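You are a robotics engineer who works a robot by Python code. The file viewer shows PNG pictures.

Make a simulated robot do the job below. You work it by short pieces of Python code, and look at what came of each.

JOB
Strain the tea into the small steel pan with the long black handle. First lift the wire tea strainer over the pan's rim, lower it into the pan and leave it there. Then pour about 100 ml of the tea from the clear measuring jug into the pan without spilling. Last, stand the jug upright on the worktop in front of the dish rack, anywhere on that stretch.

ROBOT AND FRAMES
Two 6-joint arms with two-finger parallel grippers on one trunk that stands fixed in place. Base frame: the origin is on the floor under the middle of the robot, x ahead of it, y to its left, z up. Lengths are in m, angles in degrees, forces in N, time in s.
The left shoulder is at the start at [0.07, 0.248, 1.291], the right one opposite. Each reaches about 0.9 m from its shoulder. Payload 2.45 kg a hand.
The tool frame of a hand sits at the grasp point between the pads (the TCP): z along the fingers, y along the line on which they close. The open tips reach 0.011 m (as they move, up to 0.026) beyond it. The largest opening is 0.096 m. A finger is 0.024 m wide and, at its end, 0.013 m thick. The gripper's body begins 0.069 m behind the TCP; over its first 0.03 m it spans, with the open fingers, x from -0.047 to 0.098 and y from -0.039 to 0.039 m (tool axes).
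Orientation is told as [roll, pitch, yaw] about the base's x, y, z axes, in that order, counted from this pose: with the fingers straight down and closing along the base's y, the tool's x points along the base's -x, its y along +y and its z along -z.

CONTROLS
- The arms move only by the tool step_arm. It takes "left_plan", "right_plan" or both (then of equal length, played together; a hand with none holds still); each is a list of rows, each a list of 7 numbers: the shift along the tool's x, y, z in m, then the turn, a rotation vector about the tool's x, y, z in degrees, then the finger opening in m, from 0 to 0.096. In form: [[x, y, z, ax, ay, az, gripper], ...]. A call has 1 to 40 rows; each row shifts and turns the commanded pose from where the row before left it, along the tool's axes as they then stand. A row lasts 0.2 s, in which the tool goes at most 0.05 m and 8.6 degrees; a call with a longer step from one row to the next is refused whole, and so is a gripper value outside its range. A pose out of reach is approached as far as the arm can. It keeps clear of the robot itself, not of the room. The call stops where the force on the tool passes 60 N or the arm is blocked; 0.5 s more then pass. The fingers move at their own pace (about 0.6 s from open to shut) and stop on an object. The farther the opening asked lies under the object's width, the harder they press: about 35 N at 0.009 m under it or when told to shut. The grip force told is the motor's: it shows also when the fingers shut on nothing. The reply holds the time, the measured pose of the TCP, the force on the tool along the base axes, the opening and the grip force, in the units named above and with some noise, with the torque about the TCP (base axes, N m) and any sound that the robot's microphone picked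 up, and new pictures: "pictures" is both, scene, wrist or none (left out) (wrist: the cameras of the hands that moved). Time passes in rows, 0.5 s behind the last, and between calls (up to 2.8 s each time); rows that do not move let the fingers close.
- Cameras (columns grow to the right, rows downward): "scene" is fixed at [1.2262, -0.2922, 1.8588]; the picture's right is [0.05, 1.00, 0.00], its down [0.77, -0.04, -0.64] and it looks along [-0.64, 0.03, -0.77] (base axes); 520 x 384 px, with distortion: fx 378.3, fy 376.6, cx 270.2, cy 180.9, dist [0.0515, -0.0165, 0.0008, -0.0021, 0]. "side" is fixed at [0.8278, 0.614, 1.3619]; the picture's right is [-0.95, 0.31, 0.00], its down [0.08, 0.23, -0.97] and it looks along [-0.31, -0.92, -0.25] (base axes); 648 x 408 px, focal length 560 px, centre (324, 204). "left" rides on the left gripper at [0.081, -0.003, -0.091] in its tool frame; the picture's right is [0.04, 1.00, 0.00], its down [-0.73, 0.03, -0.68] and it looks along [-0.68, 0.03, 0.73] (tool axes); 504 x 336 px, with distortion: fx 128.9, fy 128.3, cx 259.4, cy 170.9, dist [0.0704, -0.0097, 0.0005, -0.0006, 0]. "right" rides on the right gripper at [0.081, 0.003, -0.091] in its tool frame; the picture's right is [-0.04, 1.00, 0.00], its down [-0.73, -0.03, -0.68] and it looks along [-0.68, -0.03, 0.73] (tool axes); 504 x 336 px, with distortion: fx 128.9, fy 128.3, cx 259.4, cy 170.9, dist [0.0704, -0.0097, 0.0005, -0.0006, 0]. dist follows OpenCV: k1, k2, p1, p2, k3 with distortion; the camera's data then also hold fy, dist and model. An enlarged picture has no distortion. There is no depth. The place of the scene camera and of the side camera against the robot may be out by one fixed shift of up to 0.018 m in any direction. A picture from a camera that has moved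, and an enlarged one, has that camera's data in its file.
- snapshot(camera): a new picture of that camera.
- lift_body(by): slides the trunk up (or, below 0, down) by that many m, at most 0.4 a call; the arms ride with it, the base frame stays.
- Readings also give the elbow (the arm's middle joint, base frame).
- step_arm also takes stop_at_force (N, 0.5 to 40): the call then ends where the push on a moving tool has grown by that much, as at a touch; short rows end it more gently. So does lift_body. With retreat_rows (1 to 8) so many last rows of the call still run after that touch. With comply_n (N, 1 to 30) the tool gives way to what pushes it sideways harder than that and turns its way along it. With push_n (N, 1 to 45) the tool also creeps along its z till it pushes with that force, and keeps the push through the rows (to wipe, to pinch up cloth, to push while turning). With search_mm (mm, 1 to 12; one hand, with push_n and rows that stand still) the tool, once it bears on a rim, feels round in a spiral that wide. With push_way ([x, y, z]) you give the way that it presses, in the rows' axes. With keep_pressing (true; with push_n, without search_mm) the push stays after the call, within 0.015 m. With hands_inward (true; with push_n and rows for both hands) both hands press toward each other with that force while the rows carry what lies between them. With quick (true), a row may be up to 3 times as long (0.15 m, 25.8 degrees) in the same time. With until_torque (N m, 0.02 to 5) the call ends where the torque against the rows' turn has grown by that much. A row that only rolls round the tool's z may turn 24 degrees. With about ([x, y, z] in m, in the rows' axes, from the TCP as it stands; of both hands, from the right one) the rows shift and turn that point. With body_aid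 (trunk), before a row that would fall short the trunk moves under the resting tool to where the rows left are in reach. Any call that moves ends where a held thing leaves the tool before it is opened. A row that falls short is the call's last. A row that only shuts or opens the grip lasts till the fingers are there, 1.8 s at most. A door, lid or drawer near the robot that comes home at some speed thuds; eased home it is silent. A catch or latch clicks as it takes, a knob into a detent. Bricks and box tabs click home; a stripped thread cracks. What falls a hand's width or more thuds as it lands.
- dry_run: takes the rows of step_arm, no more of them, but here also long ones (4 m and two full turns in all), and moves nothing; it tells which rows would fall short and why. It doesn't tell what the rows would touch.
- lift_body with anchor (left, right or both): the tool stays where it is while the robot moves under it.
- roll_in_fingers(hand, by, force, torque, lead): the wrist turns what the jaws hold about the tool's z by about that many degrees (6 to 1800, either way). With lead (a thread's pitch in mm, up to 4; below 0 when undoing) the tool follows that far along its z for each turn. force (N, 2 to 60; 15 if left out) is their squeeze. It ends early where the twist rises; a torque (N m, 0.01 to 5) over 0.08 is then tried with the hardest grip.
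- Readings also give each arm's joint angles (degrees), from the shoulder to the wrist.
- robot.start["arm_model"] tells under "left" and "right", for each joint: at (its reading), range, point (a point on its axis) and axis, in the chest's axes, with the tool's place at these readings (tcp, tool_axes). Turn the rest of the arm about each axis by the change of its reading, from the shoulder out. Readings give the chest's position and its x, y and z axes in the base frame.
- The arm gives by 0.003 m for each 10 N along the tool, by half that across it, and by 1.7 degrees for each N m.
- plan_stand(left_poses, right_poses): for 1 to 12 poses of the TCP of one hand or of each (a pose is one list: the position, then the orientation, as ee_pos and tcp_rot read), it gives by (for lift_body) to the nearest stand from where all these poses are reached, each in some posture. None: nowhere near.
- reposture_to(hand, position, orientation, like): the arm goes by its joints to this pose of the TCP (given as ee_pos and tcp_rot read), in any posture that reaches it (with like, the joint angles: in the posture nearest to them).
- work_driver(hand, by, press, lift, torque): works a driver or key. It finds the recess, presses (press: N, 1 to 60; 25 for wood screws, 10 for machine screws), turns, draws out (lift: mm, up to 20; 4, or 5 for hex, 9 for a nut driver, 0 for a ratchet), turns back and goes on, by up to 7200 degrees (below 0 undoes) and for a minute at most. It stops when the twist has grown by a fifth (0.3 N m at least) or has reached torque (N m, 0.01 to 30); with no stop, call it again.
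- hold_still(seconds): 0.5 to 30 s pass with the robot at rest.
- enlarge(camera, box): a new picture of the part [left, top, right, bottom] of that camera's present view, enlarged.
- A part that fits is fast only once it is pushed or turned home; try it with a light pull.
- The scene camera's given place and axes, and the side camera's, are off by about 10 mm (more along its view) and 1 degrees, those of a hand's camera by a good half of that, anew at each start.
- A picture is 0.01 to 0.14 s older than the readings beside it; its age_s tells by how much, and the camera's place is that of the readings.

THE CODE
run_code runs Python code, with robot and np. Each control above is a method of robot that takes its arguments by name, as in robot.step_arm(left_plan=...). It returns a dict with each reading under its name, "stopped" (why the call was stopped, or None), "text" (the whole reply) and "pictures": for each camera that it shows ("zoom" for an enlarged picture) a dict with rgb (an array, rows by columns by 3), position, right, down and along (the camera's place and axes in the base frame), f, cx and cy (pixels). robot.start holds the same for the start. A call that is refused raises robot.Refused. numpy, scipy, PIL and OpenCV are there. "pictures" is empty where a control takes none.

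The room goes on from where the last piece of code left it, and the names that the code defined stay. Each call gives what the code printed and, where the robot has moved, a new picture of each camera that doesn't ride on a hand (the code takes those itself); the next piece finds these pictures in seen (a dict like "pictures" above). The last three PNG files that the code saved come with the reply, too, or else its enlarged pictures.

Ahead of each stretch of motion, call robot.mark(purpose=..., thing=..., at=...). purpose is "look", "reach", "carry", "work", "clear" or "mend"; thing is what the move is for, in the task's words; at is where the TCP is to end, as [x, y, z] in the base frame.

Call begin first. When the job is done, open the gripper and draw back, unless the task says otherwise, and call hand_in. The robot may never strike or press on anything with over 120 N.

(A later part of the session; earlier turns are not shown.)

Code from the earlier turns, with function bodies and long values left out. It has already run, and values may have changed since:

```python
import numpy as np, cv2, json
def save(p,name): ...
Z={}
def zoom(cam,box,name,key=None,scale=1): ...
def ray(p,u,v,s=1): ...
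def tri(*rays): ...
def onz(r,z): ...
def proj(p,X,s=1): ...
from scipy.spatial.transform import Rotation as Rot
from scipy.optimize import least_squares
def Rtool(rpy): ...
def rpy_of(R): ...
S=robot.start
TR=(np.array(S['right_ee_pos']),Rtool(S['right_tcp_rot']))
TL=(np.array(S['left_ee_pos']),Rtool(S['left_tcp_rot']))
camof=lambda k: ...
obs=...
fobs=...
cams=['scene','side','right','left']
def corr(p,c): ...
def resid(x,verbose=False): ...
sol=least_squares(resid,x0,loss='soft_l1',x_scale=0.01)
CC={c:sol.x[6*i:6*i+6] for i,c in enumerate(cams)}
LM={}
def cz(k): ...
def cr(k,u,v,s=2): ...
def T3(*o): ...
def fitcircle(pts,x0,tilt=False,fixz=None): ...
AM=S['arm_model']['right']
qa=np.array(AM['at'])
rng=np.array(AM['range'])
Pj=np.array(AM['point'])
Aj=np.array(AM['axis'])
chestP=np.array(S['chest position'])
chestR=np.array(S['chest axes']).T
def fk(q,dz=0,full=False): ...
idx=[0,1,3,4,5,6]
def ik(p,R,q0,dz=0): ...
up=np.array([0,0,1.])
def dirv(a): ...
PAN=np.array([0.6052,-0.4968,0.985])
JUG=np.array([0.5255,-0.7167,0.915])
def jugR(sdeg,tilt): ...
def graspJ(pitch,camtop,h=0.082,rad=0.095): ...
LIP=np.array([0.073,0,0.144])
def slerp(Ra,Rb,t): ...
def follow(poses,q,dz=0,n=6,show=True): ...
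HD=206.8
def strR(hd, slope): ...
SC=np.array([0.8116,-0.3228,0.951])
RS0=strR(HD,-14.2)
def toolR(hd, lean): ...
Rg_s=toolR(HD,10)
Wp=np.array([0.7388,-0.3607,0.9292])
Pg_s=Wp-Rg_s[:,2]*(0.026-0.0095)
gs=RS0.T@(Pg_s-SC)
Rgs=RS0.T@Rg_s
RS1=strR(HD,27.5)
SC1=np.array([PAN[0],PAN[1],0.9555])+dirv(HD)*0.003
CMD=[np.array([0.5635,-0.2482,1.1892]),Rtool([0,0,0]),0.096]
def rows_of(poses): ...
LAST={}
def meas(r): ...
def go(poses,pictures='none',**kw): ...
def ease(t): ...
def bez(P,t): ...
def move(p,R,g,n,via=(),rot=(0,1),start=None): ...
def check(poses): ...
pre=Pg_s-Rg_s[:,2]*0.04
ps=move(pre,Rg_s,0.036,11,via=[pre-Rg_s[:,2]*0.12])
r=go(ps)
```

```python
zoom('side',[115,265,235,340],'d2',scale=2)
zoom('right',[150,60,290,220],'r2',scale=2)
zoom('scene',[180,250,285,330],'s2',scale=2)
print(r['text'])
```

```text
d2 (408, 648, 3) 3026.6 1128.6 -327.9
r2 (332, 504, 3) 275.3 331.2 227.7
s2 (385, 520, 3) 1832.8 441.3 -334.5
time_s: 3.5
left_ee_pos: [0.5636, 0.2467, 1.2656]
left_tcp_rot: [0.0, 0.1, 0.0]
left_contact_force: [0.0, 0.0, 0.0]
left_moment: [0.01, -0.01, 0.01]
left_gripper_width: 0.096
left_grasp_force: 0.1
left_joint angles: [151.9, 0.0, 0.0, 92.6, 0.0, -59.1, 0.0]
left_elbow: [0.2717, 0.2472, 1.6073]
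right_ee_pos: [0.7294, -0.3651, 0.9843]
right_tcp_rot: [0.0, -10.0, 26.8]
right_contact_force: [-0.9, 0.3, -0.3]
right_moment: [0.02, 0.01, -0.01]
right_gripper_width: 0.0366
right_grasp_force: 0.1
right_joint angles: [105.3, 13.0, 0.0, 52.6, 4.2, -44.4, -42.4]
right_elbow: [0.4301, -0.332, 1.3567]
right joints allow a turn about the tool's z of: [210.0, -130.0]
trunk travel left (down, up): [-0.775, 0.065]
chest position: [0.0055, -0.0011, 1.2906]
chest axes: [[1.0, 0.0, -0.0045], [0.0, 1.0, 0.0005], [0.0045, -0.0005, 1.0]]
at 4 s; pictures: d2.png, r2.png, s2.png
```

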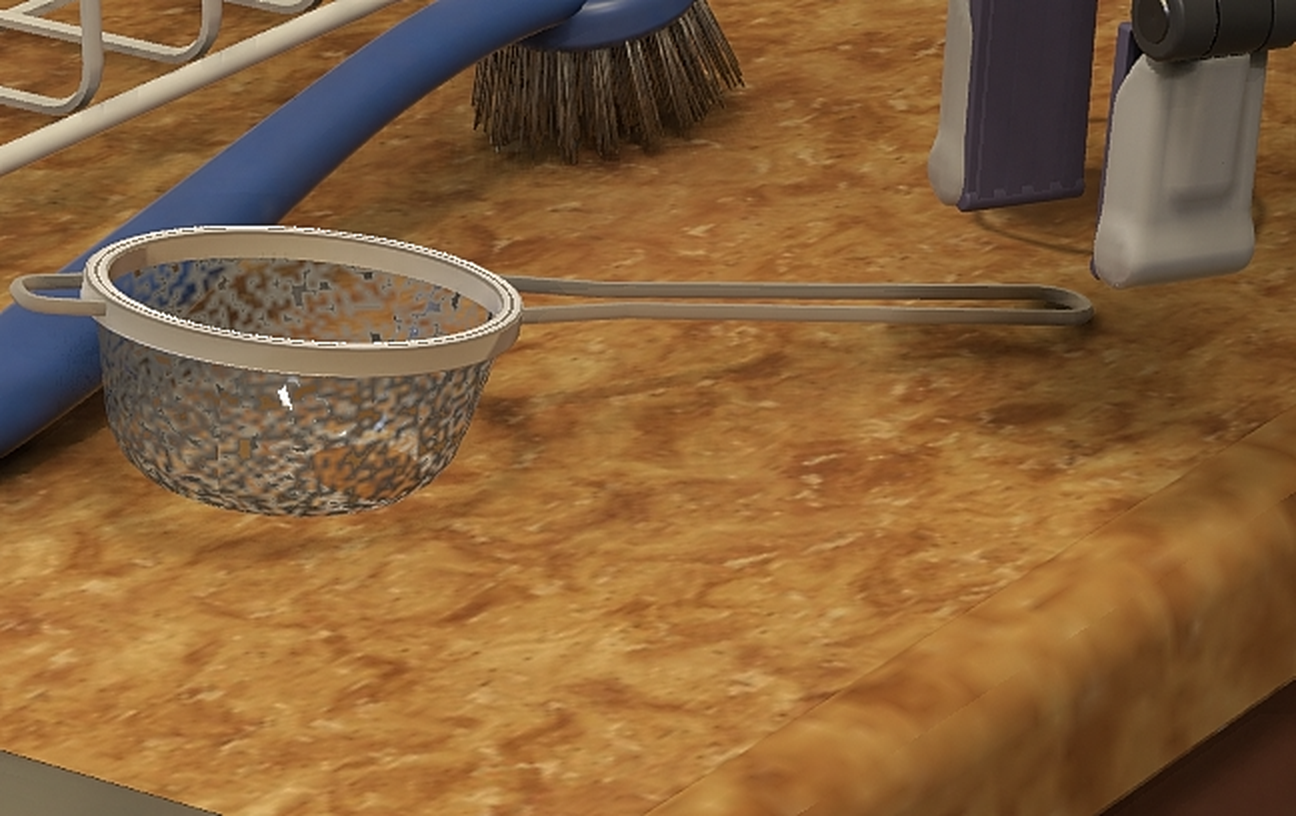

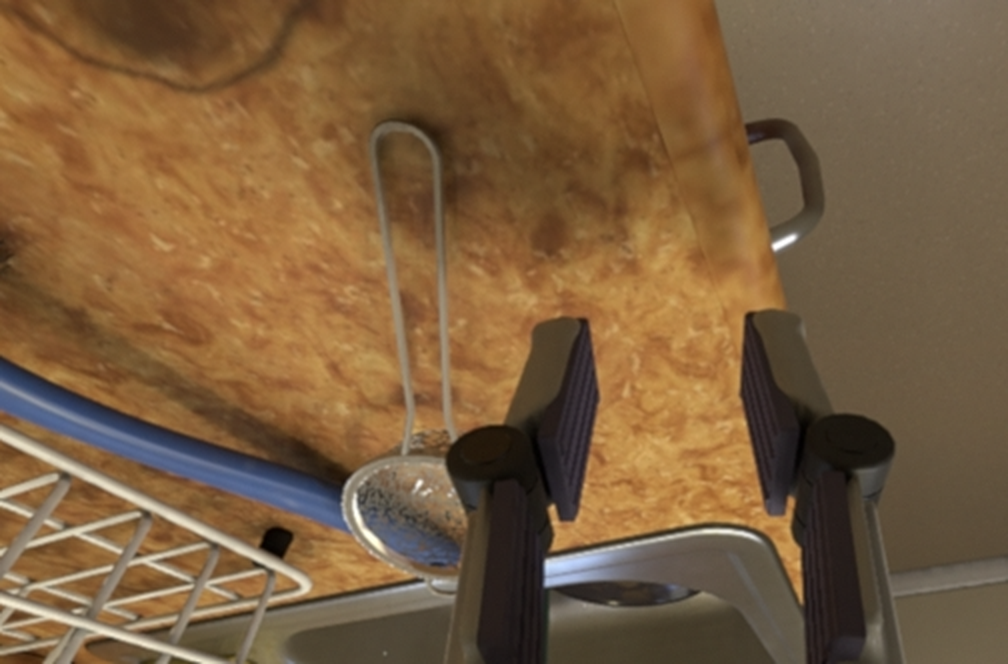

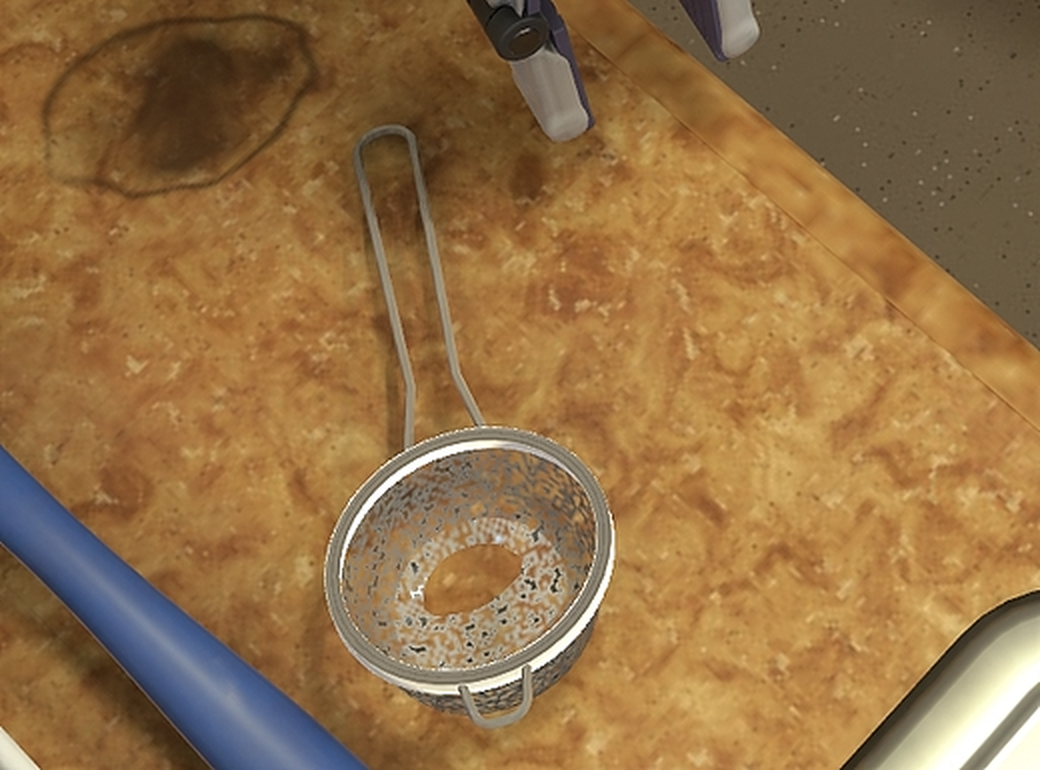

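```python
def camM(p): return np.stack([p['right'],p['down'],p['along']],1)
def corrk(k,C):
    c=C[camof(k)]
    if camof(k)=='right':
        Q=camM(Z[k])@np.linalg.inv(camM(Z['r0'])); c=np.r_[Q@c[:3],Q@c[3:]]
    return corr(Z[k],c)
def cz(k): return corrk(k,CC)
T1=meas(r)
obs.update({'tip2':[('s2',385,130),('d2',1076,301),('r2',402,127)],'hook2':[('s2',499,721),('d2',19,291)],
'c2':[('s2',469,554),('d2',304,286)],'k1b':[('s2',410,387),('r2',411,410),('d2',600,289)],'k2b':[('s2',457,376),('r2',449,418),('d2',625,311)]})
obs['hnd1'].append(('r2',752,133)); obs['foot1'].append(('r2',281,536))
del obs['hnd1'][-1]
POS={'R':TR,'L':TL,'R1':T1}
fobs1=[('k',-1,-1,'d1',624,153),('k',-1,1,'d1',792,224),('k',-1,-1,'s1',298,316),('k',-1,1,'s1',483,225),
('p',-1,-1,'d1',641,377),('p',1,-1,'d1',735,368),('p',-1,-1,'s1',358,390),('p',-1,1,'s1',467,333),
('p',1,-1,'r1',410,196),('p',-1,-1,'r1',424,292),('p',1,1,'r1',603,189),('p',-1,1,'r1',596,285)]
names=list(obs)
X0=np.array([T3(*obs[n])[0] for n in names])
def resid(x,verbose=False):
    C={c:x[6*i:6*i+6] for i,c in enumerate(cams)}
    k=x[24:27]; pd=x[27:30]; dy,dz=x[30:32]; X=x[32:].reshape(-1,3); out=[]
    for c in cams:
        sp,sr=(0.013,np.radians(1)) if c in('scene','side') else (0.004,np.radians(0.6))
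        out+=list(C[c][:3]/sp)+list(C[c][3:]/sr)
    out+=list((pd-[0.0115,0.048,0.0105])/[0.001,0.0007,0.001])+[(dy+0.0297)/0.0005,(dz-0.014)/0.002]
    PC={}
    def e(a,u,v,P,w=1):
        if a not in PC: PC[a]=corrk(a,C)
        p=PC[a]; d=np.linalg.norm(P-p['position'])
        sig=np.hypot(2.0,0.0007*p['f']*2/d)*w
        return (proj(p,P,2)[0]-[u,v])/sig
    for n,P in zip(names,X):
        for a,u,v in obs[n]:
            r=e(a,u,v,P,2 if n in('jughb','spout','stain','foot1','foot2','sinkc','k1b','k2b') else 1); out+=list(r)
            if verbose and abs(r).max()>1: print(n,a,r.round(1))
    for h,kind,sx,sy,a,u,v in fobs+[('R1',*f) for f in fobs1]:
        T=POS[h]; l=((k if kind=='k' else pd)+(np.array([0,dy,dz]) if h=='R1' else 0))*[sx,sy,1]
        r=e(a,u,v,T[0]+T[1]@l); out+=list(r)
        if verbose and (abs(r).max()>1 or h=='R1'): print(h,kind,a,r.round(1))
    return np.array(out)
x0=np.concatenate([sol.x[:30],[-0.0297,0.014],X0.ravel()])
sol2=least_squares(resid,x0,loss='soft_l1',x_scale=0.01)
resid(sol2.x,True)
CC={c:sol2.x[6*i:6*i+6] for i,c in enumerate(cams)}
for c in cams: print(c,CC[c][:3],np.degrees(CC[c][3:]))
print(sol2.x[24:32])
sd=np.sqrt(np.diag(np.linalg.inv(sol2.jac.T@sol2.jac)))
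for i,n in enumerate(names): LM[n]=sol2.x[32+3*i:35+3*i]; print(n,LM[n],sd[32+3*i:35+3*i])
```

```text
str_tip rs [-0.7  1.2]
R p rs [-0.3 -1. ]
R1 k d1 [ 0.2 -0.4]
R1 k d1 [0.1 0.2]
R1 k s1 [0.5 0.7]
R1 k s1 [0.1 0.9]
R1 p d1 [0.4 0.2]
R1 p d1 [-0.3 -0.5]
R1 p s1 [ 0.1 -0.7]
R1 p s1 [-0.9  0.6]
R1 p r1 [-0.3 -0.2]
R1 p r1 [-0.2  0.1]
R1 p r1 [ 0.4 -0.3]
R1 p r1 [0.5 0.3]
scene [-0.0271 -0.0147 -0.0159] [-0.6695 -0.6109  0.2289]
side [ 0.0019 -0.0048 -0.0017] [ 0.1144 -0.4505  0.7683]
right [0.0069 0.0001 0.0008] [-0.0612  0.0887 -0.1434]
left [-0.0092  0.0013  0.0014] [ 0.4331 -0.0481  0.554 ]
[ 0.0128  0.0611 -0.0362  0.0116  0.0485  0.0106 -0.0297  0.0141]
str_tip [ 0.6908 -0.3842  0.9166] [0.0007 0.001  0.0016]
str_hook [ 0.854  -0.3037  0.9599] [0.0007 0.0008 0.0014]
panhole [ 0.7518 -0.6459  1.0128] [0.0008 0.0014 0.0015]
stain [ 0.7149 -0.4939  0.9144] [0.0013 0.0022 0.0022]
spout [ 0.4534 -0.736   1.0571] [0.0023 0.0033 0.0025]
jughb [ 0.6144 -0.6976  0.9457] [0.0014 0.0028 0.0023]
str_c [ 0.8122 -0.3239  0.9496] [0.0007 0.0008 0.0014]
brushhole [ 0.9459 -0.4011  0.9277] [0.0008 0.0011 0.0016]
foot1 [ 0.9698 -0.4814  0.9148] [0.0017 0.0023 0.0021]
foot2 [ 0.7224 -0.7309  0.9143] [0.0017 0.0047 0.003 ]
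sinkc [ 0.8873 -0.2568  0.9188] [0.0013 0.0016 0.002 ]
hnd1 [ 0.7739 -0.2982  0.6866] [0.0022 0.0019 0.0038]
hnd2 [ 0.7727 -0.2981  0.8169] [0.0017 0.0016 0.0027]
tip2 [ 0.7279 -0.4362  0.9163] [0.0006 0.0008 0.0014]
hook2 [ 0.9048 -0.3959  0.959 ] [0.0008 0.0011 0.0015]
c2 [ 0.8604 -0.4052  0.9499] [0.0008 0.001  0.0015]
k1b [ 0.8111 -0.4232  0.9353] [0.0012 0.0013 0.0018]
k2b [ 0.8082 -0.411   0.9359] [0.0012 0.0013 0.0017]
at 4 s; pictures: none, as the robot has not moved
```

```python
zoom('side',[190,175,300,260],'d3',scale=2)
zoom('side',[560,0,648,75],'d4',scale=2)
SC=LM['c2'].copy(); HD=np.degrees(np.arctan2(*(LM['tip2']-SC)[[1,0]]))%360
km=(LM['k1b']+LM['k2b'])/2
def wire(a): return km+(LM['tip2']-km)*(a-0.054)/0.086
print(HD,wire(0.089))
for a in(0.089,0.10):
  for lean in(12,15,18,21,24):
    Rg_s=toolR(HD,lean); Wp=wire(a); tipz=0.9145+0.002+0.012*np.sin(np.radians(lean))
    ov=(Wp[2]-tipz)/np.cos(np.radians(lean)); Pg=Wp-Rg_s[:,2]*(0.0255-ov)
    print(a,lean,Pg,round(ov,4),[ (ik(Pg,Rg_s,r['right_joint angles'],dz)[0][3].round(0),round(ik(Pg,Rg_s,r['right_joint angles'],dz)[1],1)) for dz in(0,-0.05,-0.12)], robot.dry_run(right_plan=rows_of([(Pg,Rg_s,0.036)]))['text'][:150])
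```

```text
d3 (408, 648, 3) 2690.3 703.2 139.2
d4 (408, 648, 3) 3049.0 -1114.6 1109.8
193.12621692519147 [ 0.7764 -0.4249  0.9277]
0.089 12 [ 0.773  -0.4257  0.9439] 0.0089 [(np.float64(10.0), np.float64(8.3)), (np.float64(10.0), np.float64(2.5)), (np.float64(20.0), np.float64(0.0))] right hand would fall short: row 1 (row 1: the arm is stretched; short by 0.013 m and 2.0 degrees; the last pose is in reach with the trunk moved by -
0.089 15 [ 0.7721 -0.4259  0.9442] 0.0084 [(np.float64(10.0), np.float64(2.1)), (np.float64(25.0), np.float64(0.0)), (np.float64(32.0), np.float64(0.0))] every row is in reach
0.089 18 [ 0.7711 -0.4261  0.9445] 0.0079 [(np.float64(26.0), np.float64(0.0)), (np.float64(35.0), np.float64(0.0)), (np.float64(40.0), np.float64(0.0))] every row is in reach
0.089 21 [ 0.7701 -0.4263  0.9446] 0.0074 [(np.float64(34.0), np.float64(0.0)), (np.float64(41.0), np.float64(0.0)), (np.float64(45.0), np.float64(0.0))] every row is in reach
0.089 24 [ 0.769  -0.4266  0.9447] 0.0069 [(np.float64(40.0), np.float64(0.0)), (np.float64(46.0), np.float64(0.0)), (np.float64(50.0), np.float64(0.0))] every row is in reach
0.1 12 [ 0.762  -0.4282  0.9439] 0.0064 [(np.float64(10.0), np.float64(1.9)), (np.float64(26.0), np.float64(0.0)), (np.float64(32.0), np.float64(0.0))] every row is in reach
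0.1 15 [ 0.761  -0.4285  0.9442] 0.0058 [(np.float64(26.0), np.float64(0.0)), (np.float64(35.0), np.float64(0.0)), (np.float64(40.0), np.float64(0.0))] every row is in reach
0.1 18 [ 0.7598 -0.4287  0.9445] 0.0053 [(np.float64(35.0), np.float64(0.0)), (np.float64(42.0), np.float64(0.0)), (np.float64(46.0), np.float64(0.0))] every row is in reach
0.1 21 [ 0.7587 -0.429   0.9446] 0.0048 [(np.float64(41.0), np.float64(0.0)), (np.float64(47.0), np.float64(0.0)), (np.float64(51.0), np.float64(0.0))] every row is in reach
0.1 24 [ 0.7575 -0.4293  0.9447] 0.0042 [(np.float64(46.0), np.float64(0.0)), (np.float64(51.0), np.float64(0.0)), (np.float64(55.0), np.float64(0.0))] every row is in reach
at 4 s; pictures: scene, side, d3.png, d4.png
```

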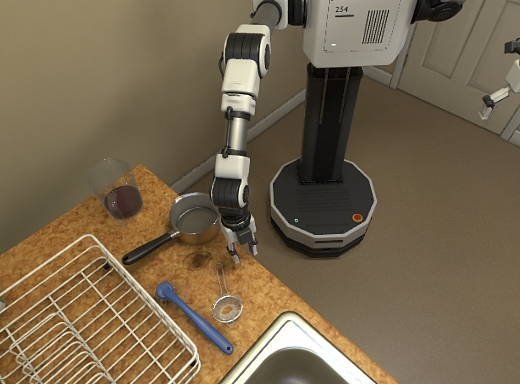

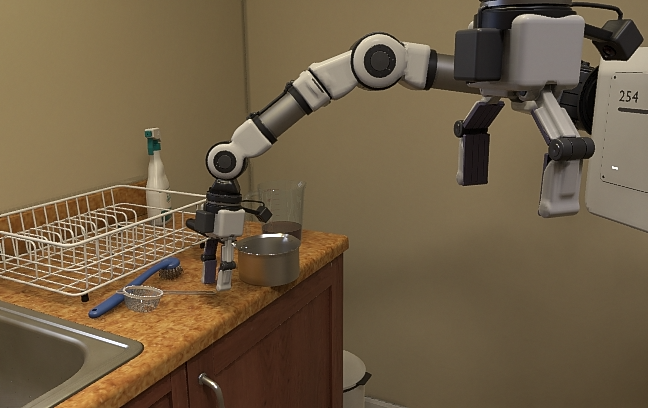

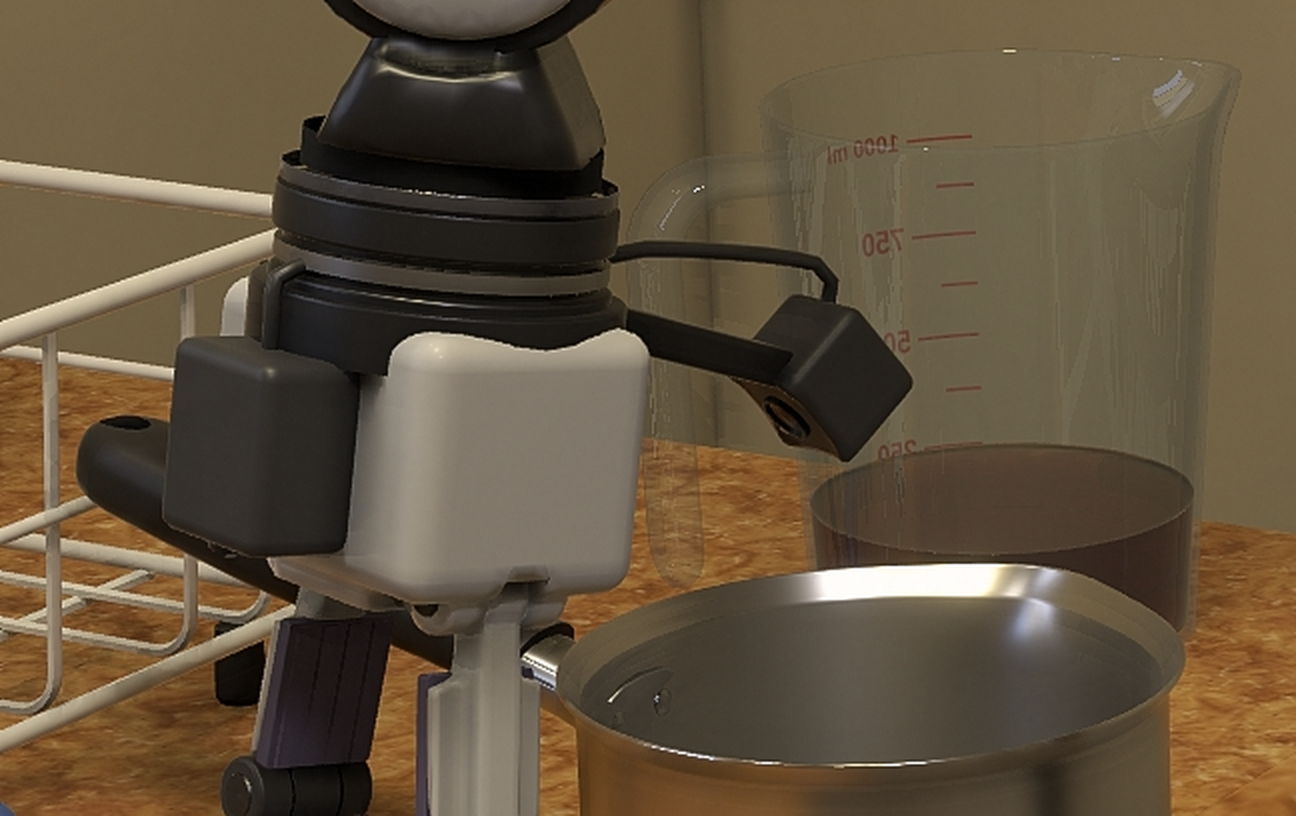

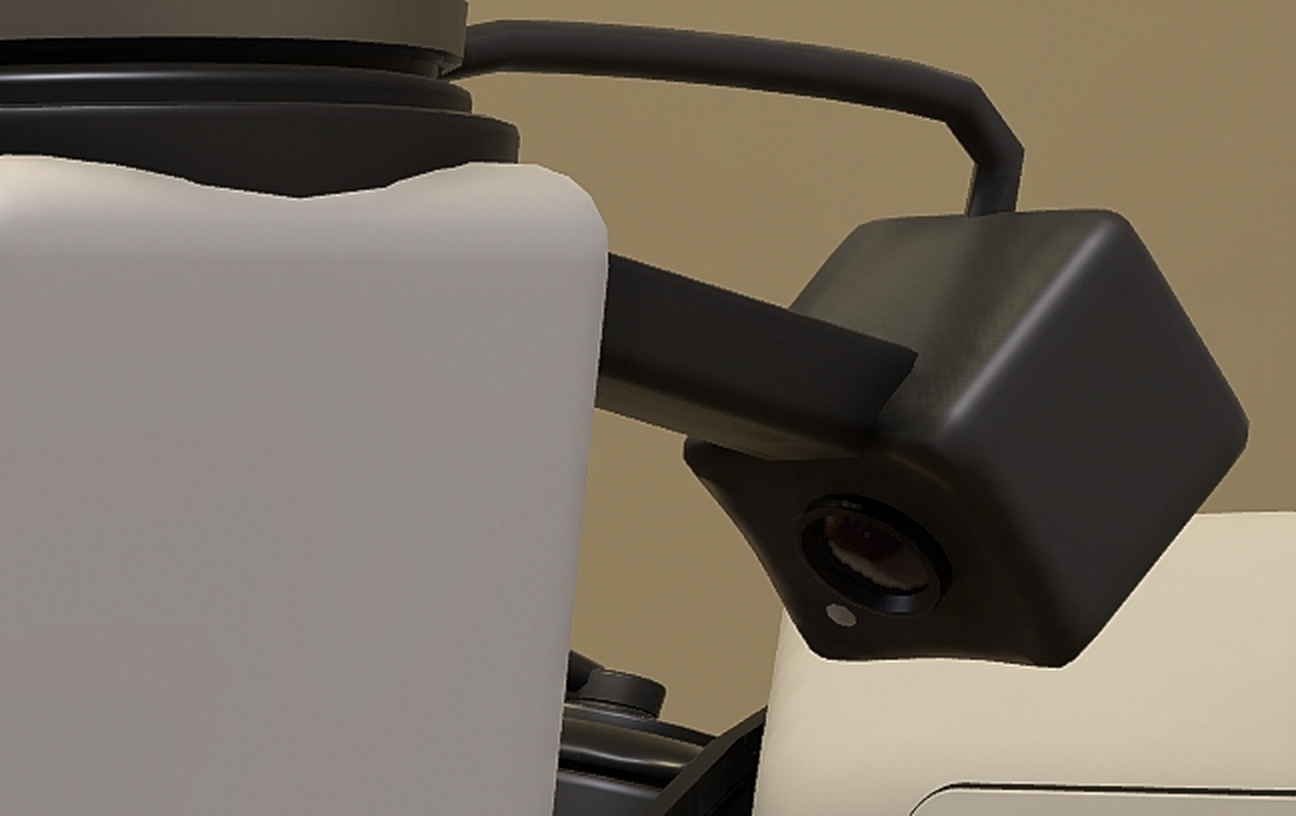

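```python
def onplane(rr,P,n):
    o,d=rr; return o+d*((P-o)@n)/(d@n)
camc=[]
for u,v in[(848,461),(913,383),(855,307),(630,590),(165,525)]:
    X=onplane(cr('d3',u,v),T1[0]+T1[1][:,1]*0.015,T1[1][:,1]); l=T1[1].T@(X-T1[0]); print(l); camc.append(l)
PAN=np.array([0.6052,-0.4984,0.9843]); JUG=np.array([0.5248,-0.719,0.9145]); ZT=0.9145
for lean in(15,16,17,18):
    Rg_s=toolR(HD,lean); Wp=wire(0.09); tipz=0.9145+0.002+0.012*np.sin(np.radians(lean))
    ov=(Wp[2]-tipz)/np.cos(np.radians(lean)); Pg=Wp-Rg_s[:,2]*(0.0255-ov)
    print(lean,[( (Pg+Rg_s@(c*[1,-1,1])),np.linalg.norm((Pg+Rg_s@(c*[1,-1,1])-PAN)[:2]).round(3)) for c in camc[:2]])
```

```text
[ 0.0908  0.015  -0.093 ]
[ 0.1054  0.015  -0.1084]
[ 0.0884  0.015  -0.124 ]
[ 0.0402  0.015  -0.0694]
[-0.0642  0.015  -0.0865]
15 [(array([ 0.6656, -0.4661,  1.0106]), np.float64(0.069)), (array([ 0.648 , -0.4702,  1.0216]), np.float64(0.051))]
16 [(array([ 0.6642, -0.4664,  1.0087]), np.float64(0.067)), (array([ 0.6464, -0.4706,  1.0194]), np.float64(0.05))]
17 [(array([ 0.6628, -0.4668,  1.0068]), np.float64(0.066)), (array([ 0.6448, -0.4709,  1.0172]), np.float64(0.048))]
18 [(array([ 0.6614, -0.4671,  1.0048]), np.float64(0.064)), (array([ 0.6433, -0.4713,  1.015 ]), np.float64(0.047))]
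at 4 s; pictures: none, as the robot has not moved
```

```python
lean=17; Rg_s=toolR(HD,lean); Wp=wire(0.09); tipz=0.9145+0.0022+0.012*np.sin(np.radians(lean))
ov=(Wp[2]-tipz)/np.cos(np.radians(lean)); Pg_s=Wp-Rg_s[:,2]*(0.0255-ov)
ps=move(Pg_s,Rg_s,0.036,9,via=[Pg_s-Rg_s[:,2]*0.045,Pg_s-Rg_s[:,2]*0.035],rot=(0,0.7)); check(ps)
for p,R,g in ps: print(RS0.shape and toolR(HD,0).T@(p+R[:,2]*0.025-Wp))
d=robot.dry_run(right_plan=rows_of(ps))['text']; print(d)
assert 'every row' in d
robot.mark(purpose='reach',thing='wire tea strainer',at=Pg_s.tolist())
r=go(ps)
zoom('side',[115,255,235,335],'d5',scale=2)
zoom('right',[200,110,320,220],'r5',scale=2)
```

```text
rows 9 max step 0.0183 max turn 3.58
[ 0.0249  0.0629 -0.033 ]
[ 0.0214  0.0467 -0.0333]
[ 0.017   0.0286 -0.0325]
[ 0.0125  0.014  -0.0294]
[ 0.0084  0.0051 -0.0233]
[ 0.0047  0.0012 -0.0146]
[ 0.0015  0.0001 -0.0048]
[-0.0011  0.      0.0034]
[-0.0021 -0.      0.0068]
every row is in reach
t 6.5 stopped None pos [ 0.7693 -0.4295  0.9467] err [-0.001  -0.0032  0.0021] roterr [-0.02  0.1   0.07]
 F [-0.2, -0.2, -0.9] M [0.02, -0.01, -0.01] w 0.0366 gf 0.0 q [91.9, 17.0, 0.0, 30.7, 10.8, -46.7, -36.8] chest [0.0056, -0.0014, 1.2906]
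 | right joints allow a turn about the tool's z of: [210.0, -130.0]
d5 (408, 648, 3) 2858.5 1083.9 -260.1
r5 (332, 504, 3) 391.9 250.1 183.2
at 7 s; pictures: scene, side, d5.png, r5.png
```

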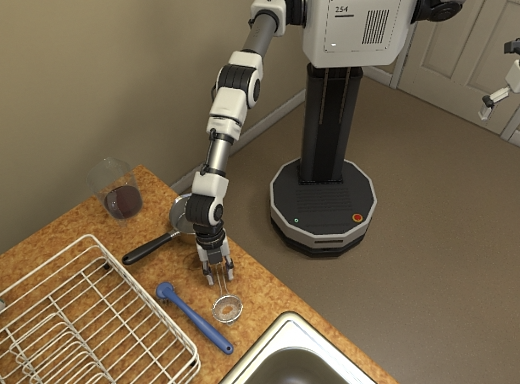

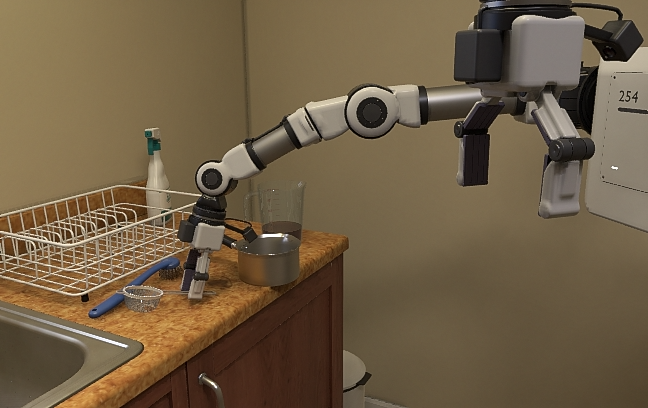

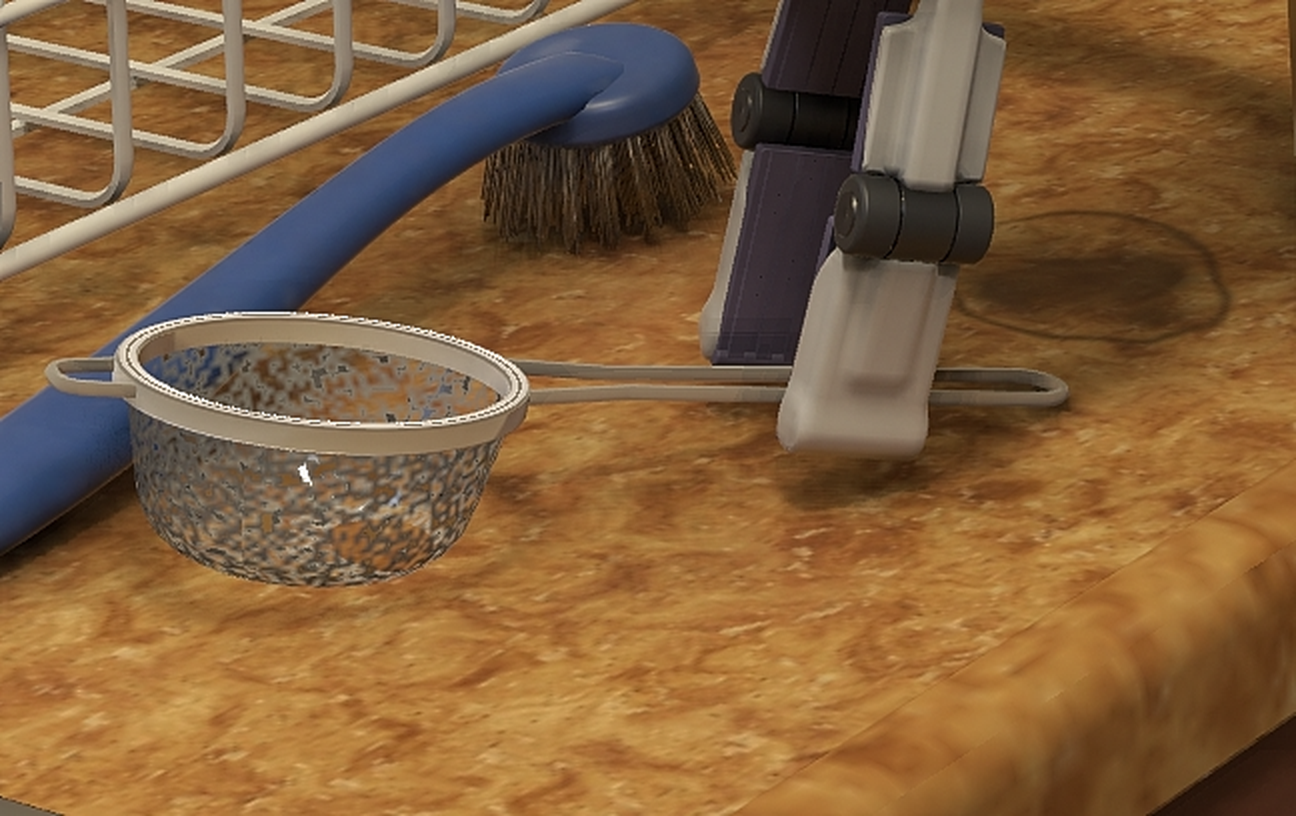

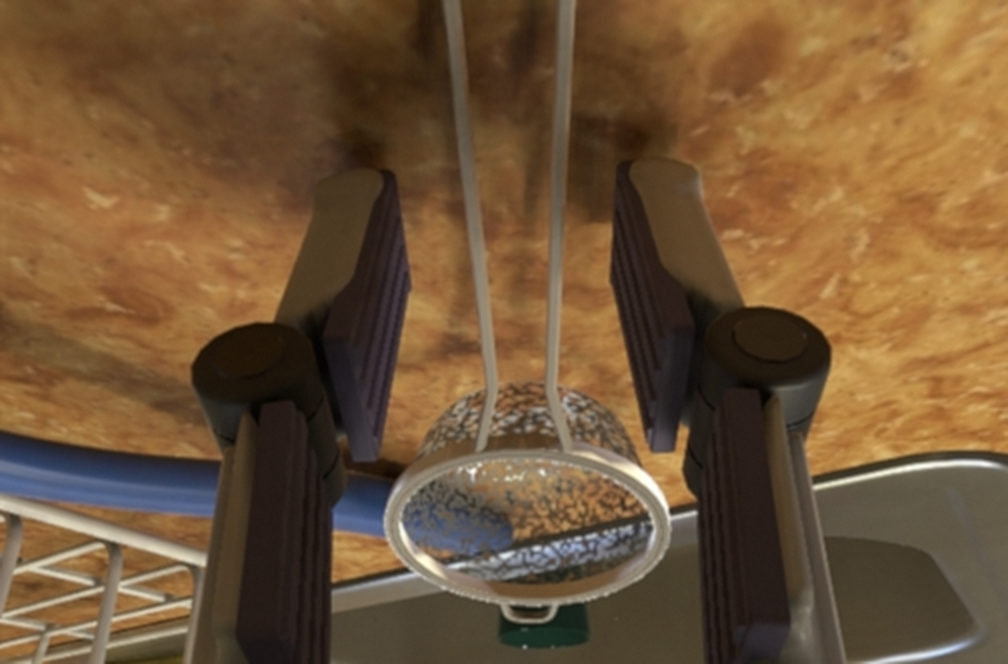

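```python
rr=robot.snapshot(camera='right'); print(rr['text'])
def tcp_from(p):
    Q=camM(p)@np.linalg.inv(camM(Z['r0'])); R=Q@TR[1]; return p['position']-Q@(Z['r0']['position']-TR[0]),R
print(tcp_from(Z['r5']),tcp_from(rr['pictures']['right']),CMD)
P,R=tcp_from(Z['r5'])
for o in[[('d5',715,361),('r5',410,285)],[('d5',600,371),('r5',492,385)],[('d5',630,393),('r5',551,384)]]:
    X,e=T3(*o); print(X,R.T@(X-P),e)
print(proj(cz('d5'),[P+R@[-0.0116,-0.0188,0.0247],P+R@[-0.0128,-0.0314,-0.0221],P+R@[-0.0128,0.0314,-0.0221]],2))
```

```text
taken
(array([ 0.7684, -0.4286,  0.9463]), array([[-0.9318, -0.2294,  0.2812],
       [-0.2191,  0.9732,  0.0682],
       [-0.2894,  0.002 , -0.9573]])) (array([ 0.7684, -0.4286,  0.9463]), array([[-0.9318, -0.2294,  0.2812],
       [-0.2191,  0.9732,  0.0682],
       [-0.2894,  0.002 , -0.9573]])) [array([ 0.7703, -0.4263,  0.9446]), array([[-0.9313, -0.2271,  0.2847],
       [-0.2172,  0.9739,  0.0664],
       [-0.2924, -0.    , -0.9563]]), 0.036]
[ 0.7902 -0.4426  0.9263] [-0.0115 -0.0187  0.0243] [0.0006290281684423886, 0.0006290281684422051]
[ 0.8115 -0.4238  0.9344] [-0.0378 -0.0052  0.0238] [0.001155661251584796, 0.0011556612515845363]
[ 0.8071 -0.4121  0.9348] [-0.0363  0.0071  0.023 ] [0.00044953713233520124, 0.0004495371323353443]
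[[716.2029 365.5393]
 [743.321  110.8264]
 [848.1544 214.2729]]
at 7 s; pictures: none, as the robot has not moved
```

```python
p1=CMD[0]+[0,0.0008,-0.0025]
robot.mark(purpose='reach',thing='wire tea strainer',at=p1.tolist())
r=go([(p1,CMD[1],0.028),(p1,CMD[1],0.008)])
zoom('side',[115,255,235,335],'d6',scale=2)
zoom('right',[200,110,320,220],'r6',scale=2)
```

```text
t 7.2 stopped None pos [ 0.7695 -0.4269  0.9453] err [-0.0008 -0.0014  0.0032] roterr [0.   0.41 0.1 ]
 F [0.1, -0.6, 0.8] M [0.0, 0.07, 0.01] w 0.0178 gf 27.6 q [91.5, 16.9, 0.0, 30.2, 10.9, -46.9, -36.6] chest [0.0054, -0.0013, 1.2906]
 | right joints allow a turn about the tool's z of: [210.0, -130.0]
d6 (408, 648, 3) 2858.5 1083.9 -260.1
r6 (332, 504, 3) 391.9 250.1 183.2
at 7 s; pictures: scene, side, d6.png, r6.png
```

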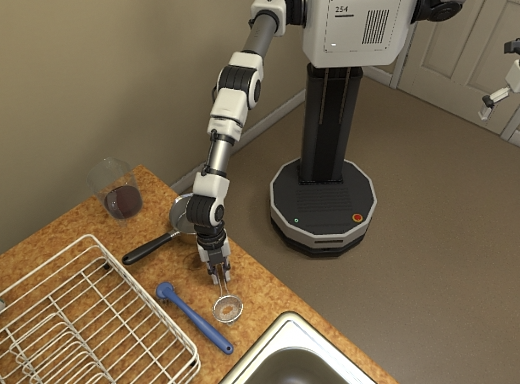

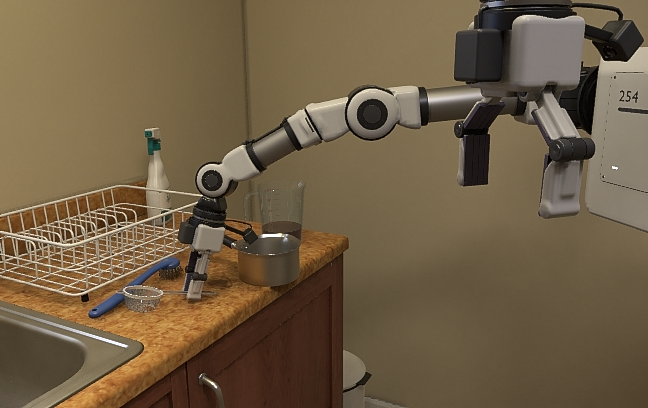

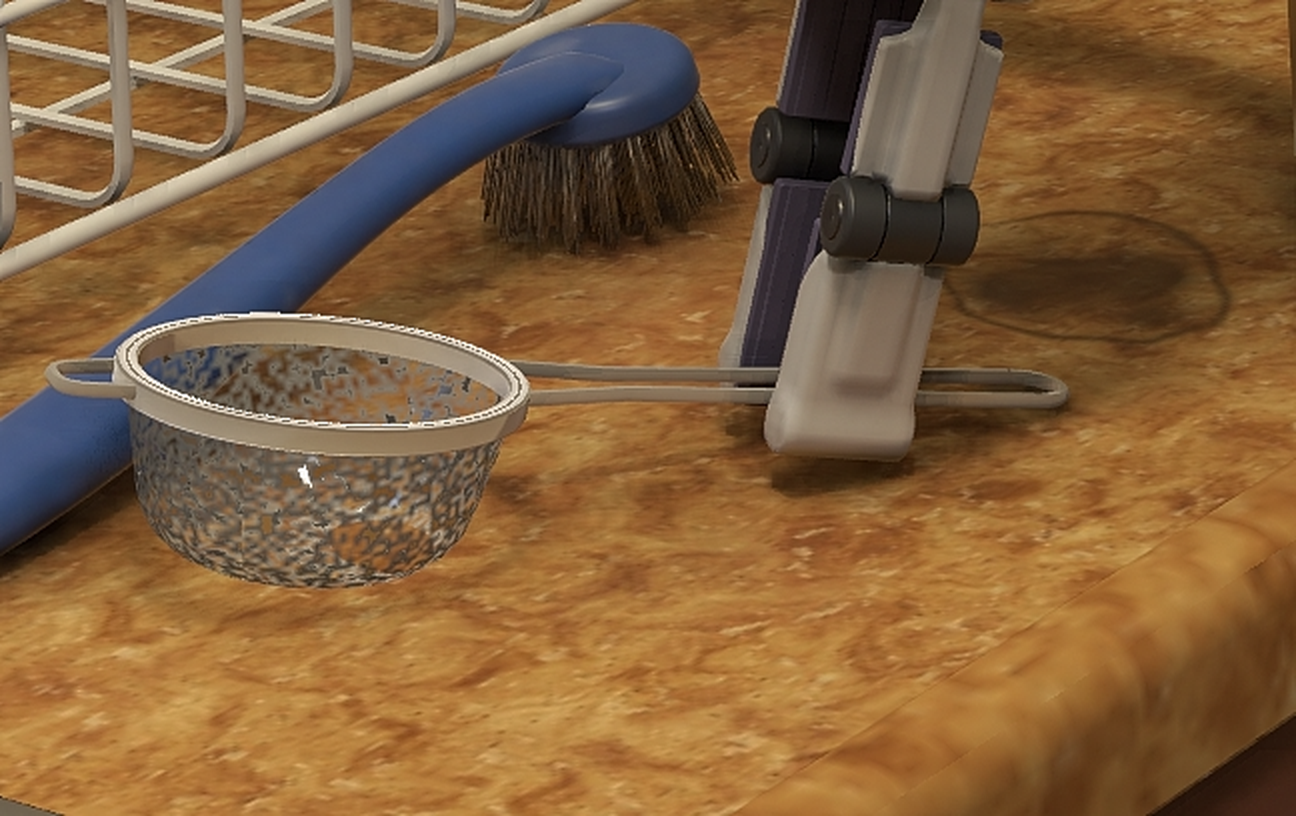

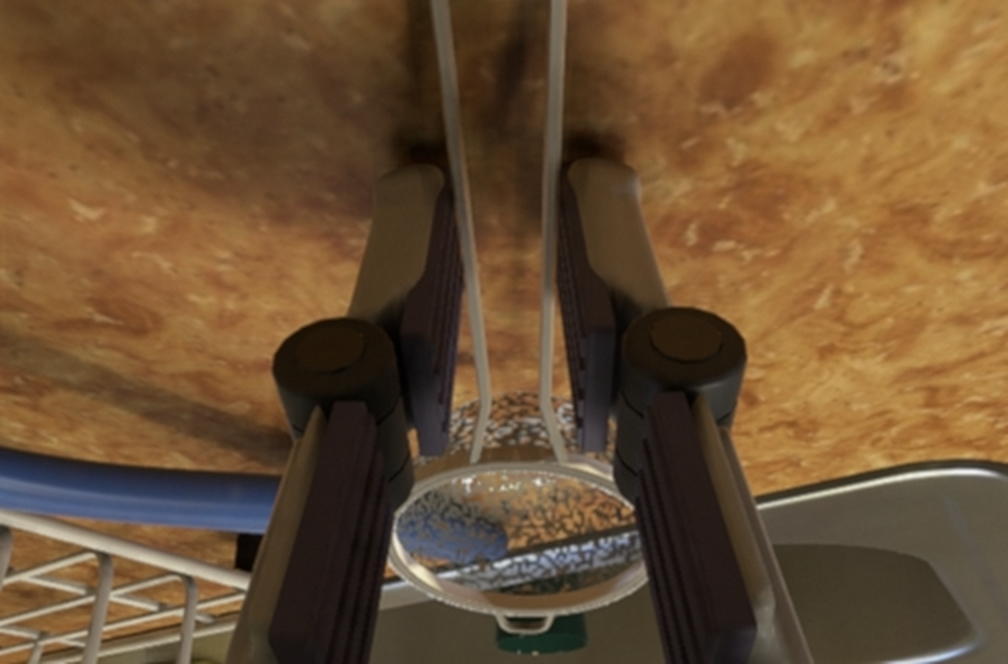

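```python
P,R=meas(r)
RS0=strR(HD,-14.0); gs=RS0.T@(P-SC); Rgs=RS0.T@R; print(gs)
RS1=strR(HD,27); SC1=np.array([PAN[0],PAN[1],0.9555])+dirv(HD)*0.002
over=SC1+RS1@gs+[0,0,0.085]
ps=move(over,RS1@Rgs,0.008,14,via=[CMD[0]+[-0.012,-0.003,0.085],CMD[0]+[-0.06,-0.02,0.19],over+[0.05,0.015,0.02]],rot=(0.2,0.95)); check(ps)
for p,R_,g in ps:
    Rs=R_@Rgs.T; c=p-Rs@gs
    print(p,'bowl',c,'d',np.linalg.norm((c-PAN)[:2]).round(3),'tip',c+Rs[:,0]*0.14,'cam',p+R_@[0.09,0,-0.09])
d=robot.dry_run(right_plan=rows_of(ps))['text']; print(d)
```

```text
[0.0918 0.0004 0.0181]
rows 14 max step 0.0385 max turn 5.85
[ 0.7696 -0.4257  0.9471] bowl [ 0.8605 -0.4042  0.9523] d 0.272 tip [ 0.7284 -0.4348  0.9175] cam [ 0.6601 -0.4512  1.0068]
[ 0.767  -0.4264  0.9612] bowl [ 0.8579 -0.4049  0.9665] d 0.269 tip [ 0.7258 -0.4355  0.9316] cam [ 0.6575 -0.4519  1.021 ]
[ 0.7614 -0.4282  0.983 ] bowl [ 0.8523 -0.4067  0.9882] d 0.264 tip [ 0.7202 -0.4373  0.9535] cam [ 0.652  -0.4537  1.0429]
[ 0.7513 -0.4318  1.0103] bowl [ 0.8423 -0.4102  1.0131] d 0.253 tip [ 0.7093 -0.4411  0.9818] cam [ 0.6434 -0.4569  1.073 ]
[ 0.735  -0.4378  1.0395] bowl [ 0.8261 -0.4163  1.0371] d 0.236 tip [ 0.6916 -0.4474  1.0135] cam [ 0.6307 -0.4622  1.1082]
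[ 0.712  -0.4467  1.0667] bowl [ 0.8026 -0.4253  1.057 ] d 0.21 tip [ 0.6667 -0.4568  1.0442] cam [ 0.6133 -0.4698  1.1436]
[ 0.6828 -0.4583  1.0884] bowl [ 0.772  -0.4371  1.07  ] d 0.178 tip [ 0.6357 -0.4688  1.0704] cam [ 0.5915 -0.4796  1.1745]
[ 0.6496 -0.4715  1.1026] bowl [ 0.7366 -0.4509  1.075 ] d 0.14 tip [ 0.6009 -0.4824  1.0896] cam [ 0.5673 -0.4908  1.1978]
[ 0.6158 -0.4849  1.1091] bowl [ 0.6996 -0.465   1.0725] d 0.1 tip [ 0.5661 -0.496   1.1013] cam [ 0.5434 -0.502   1.2125]
[ 0.5853 -0.4968  1.1096] bowl [ 0.6653 -0.4778  1.065 ] d 0.064 tip [ 0.5351 -0.5081  1.1066] cam [ 0.5228 -0.5116  1.2195]
[ 0.5609 -0.506   1.1066] bowl [ 0.6372 -0.4878  1.0555] d 0.034 tip [ 0.5107 -0.5173  1.1077] cam [ 0.5072 -0.5188  1.2213]
[ 0.5441 -0.512   1.1026] bowl [ 0.6174 -0.4945  1.047 ] d 0.013 tip [ 0.494  -0.5232  1.1067] cam [ 0.4971 -0.5232  1.2203]
[ 0.5347 -0.5151  1.0995] bowl [ 0.6064 -0.4979  1.0418] d 0.001 tip [ 0.4848 -0.5263  1.1051] cam [ 0.491  -0.5256  1.2186]
[ 0.5317 -0.516   1.0983] bowl [ 0.6033 -0.4989  1.0405] d 0.002 tip [ 0.4818 -0.5272  1.1041] cam [ 0.4882 -0.5265  1.2175]
every row is in reach
at 7 s; pictures: scene, side
```

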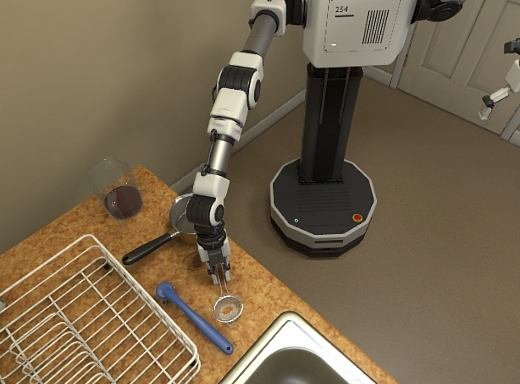

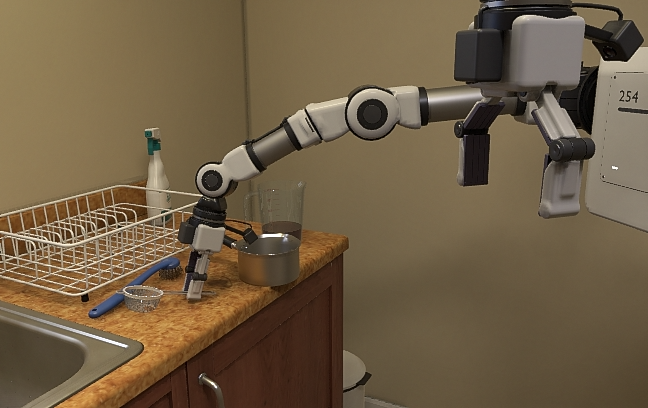

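```python
robot.mark(purpose='carry',thing='wire tea strainer',at=(SC1+RS1@gs).tolist())
r=go(ps)
zoom('side',[215,180,345,290],'d7',scale=2)
zoom('right',[180,100,340,230],'r7',scale=2)
zoom('scene',[135,150,245,250],'s7',scale=2)
```

```text
t 11.0 stopped None pos [ 0.5325 -0.5132  1.0995] err [0.0008 0.0028 0.0012] roterr [ 0.09 -0.18  0.08]
 F [0.2, 0.4, -0.8] M [0.0, 0.06, -0.02] w 0.0178 gf 28.2 q [126.1, 29.5, 0.0, 72.2, -31.4, -74.6, -19.7] chest [0.0058, -0.0016, 1.2909]
 | right joints allow a turn about the tool's z of: [190.0, -150.0]
d7 (408, 648, 3) 2078.9 487.2 89.0
r7 (332, 504, 3) 332.9 250.2 180.4
s7 (385, 520, 3) 1454.2 565.8 119.1
at 11 s; pictures: scene, side, d7.png, r7.png, s7.png
```

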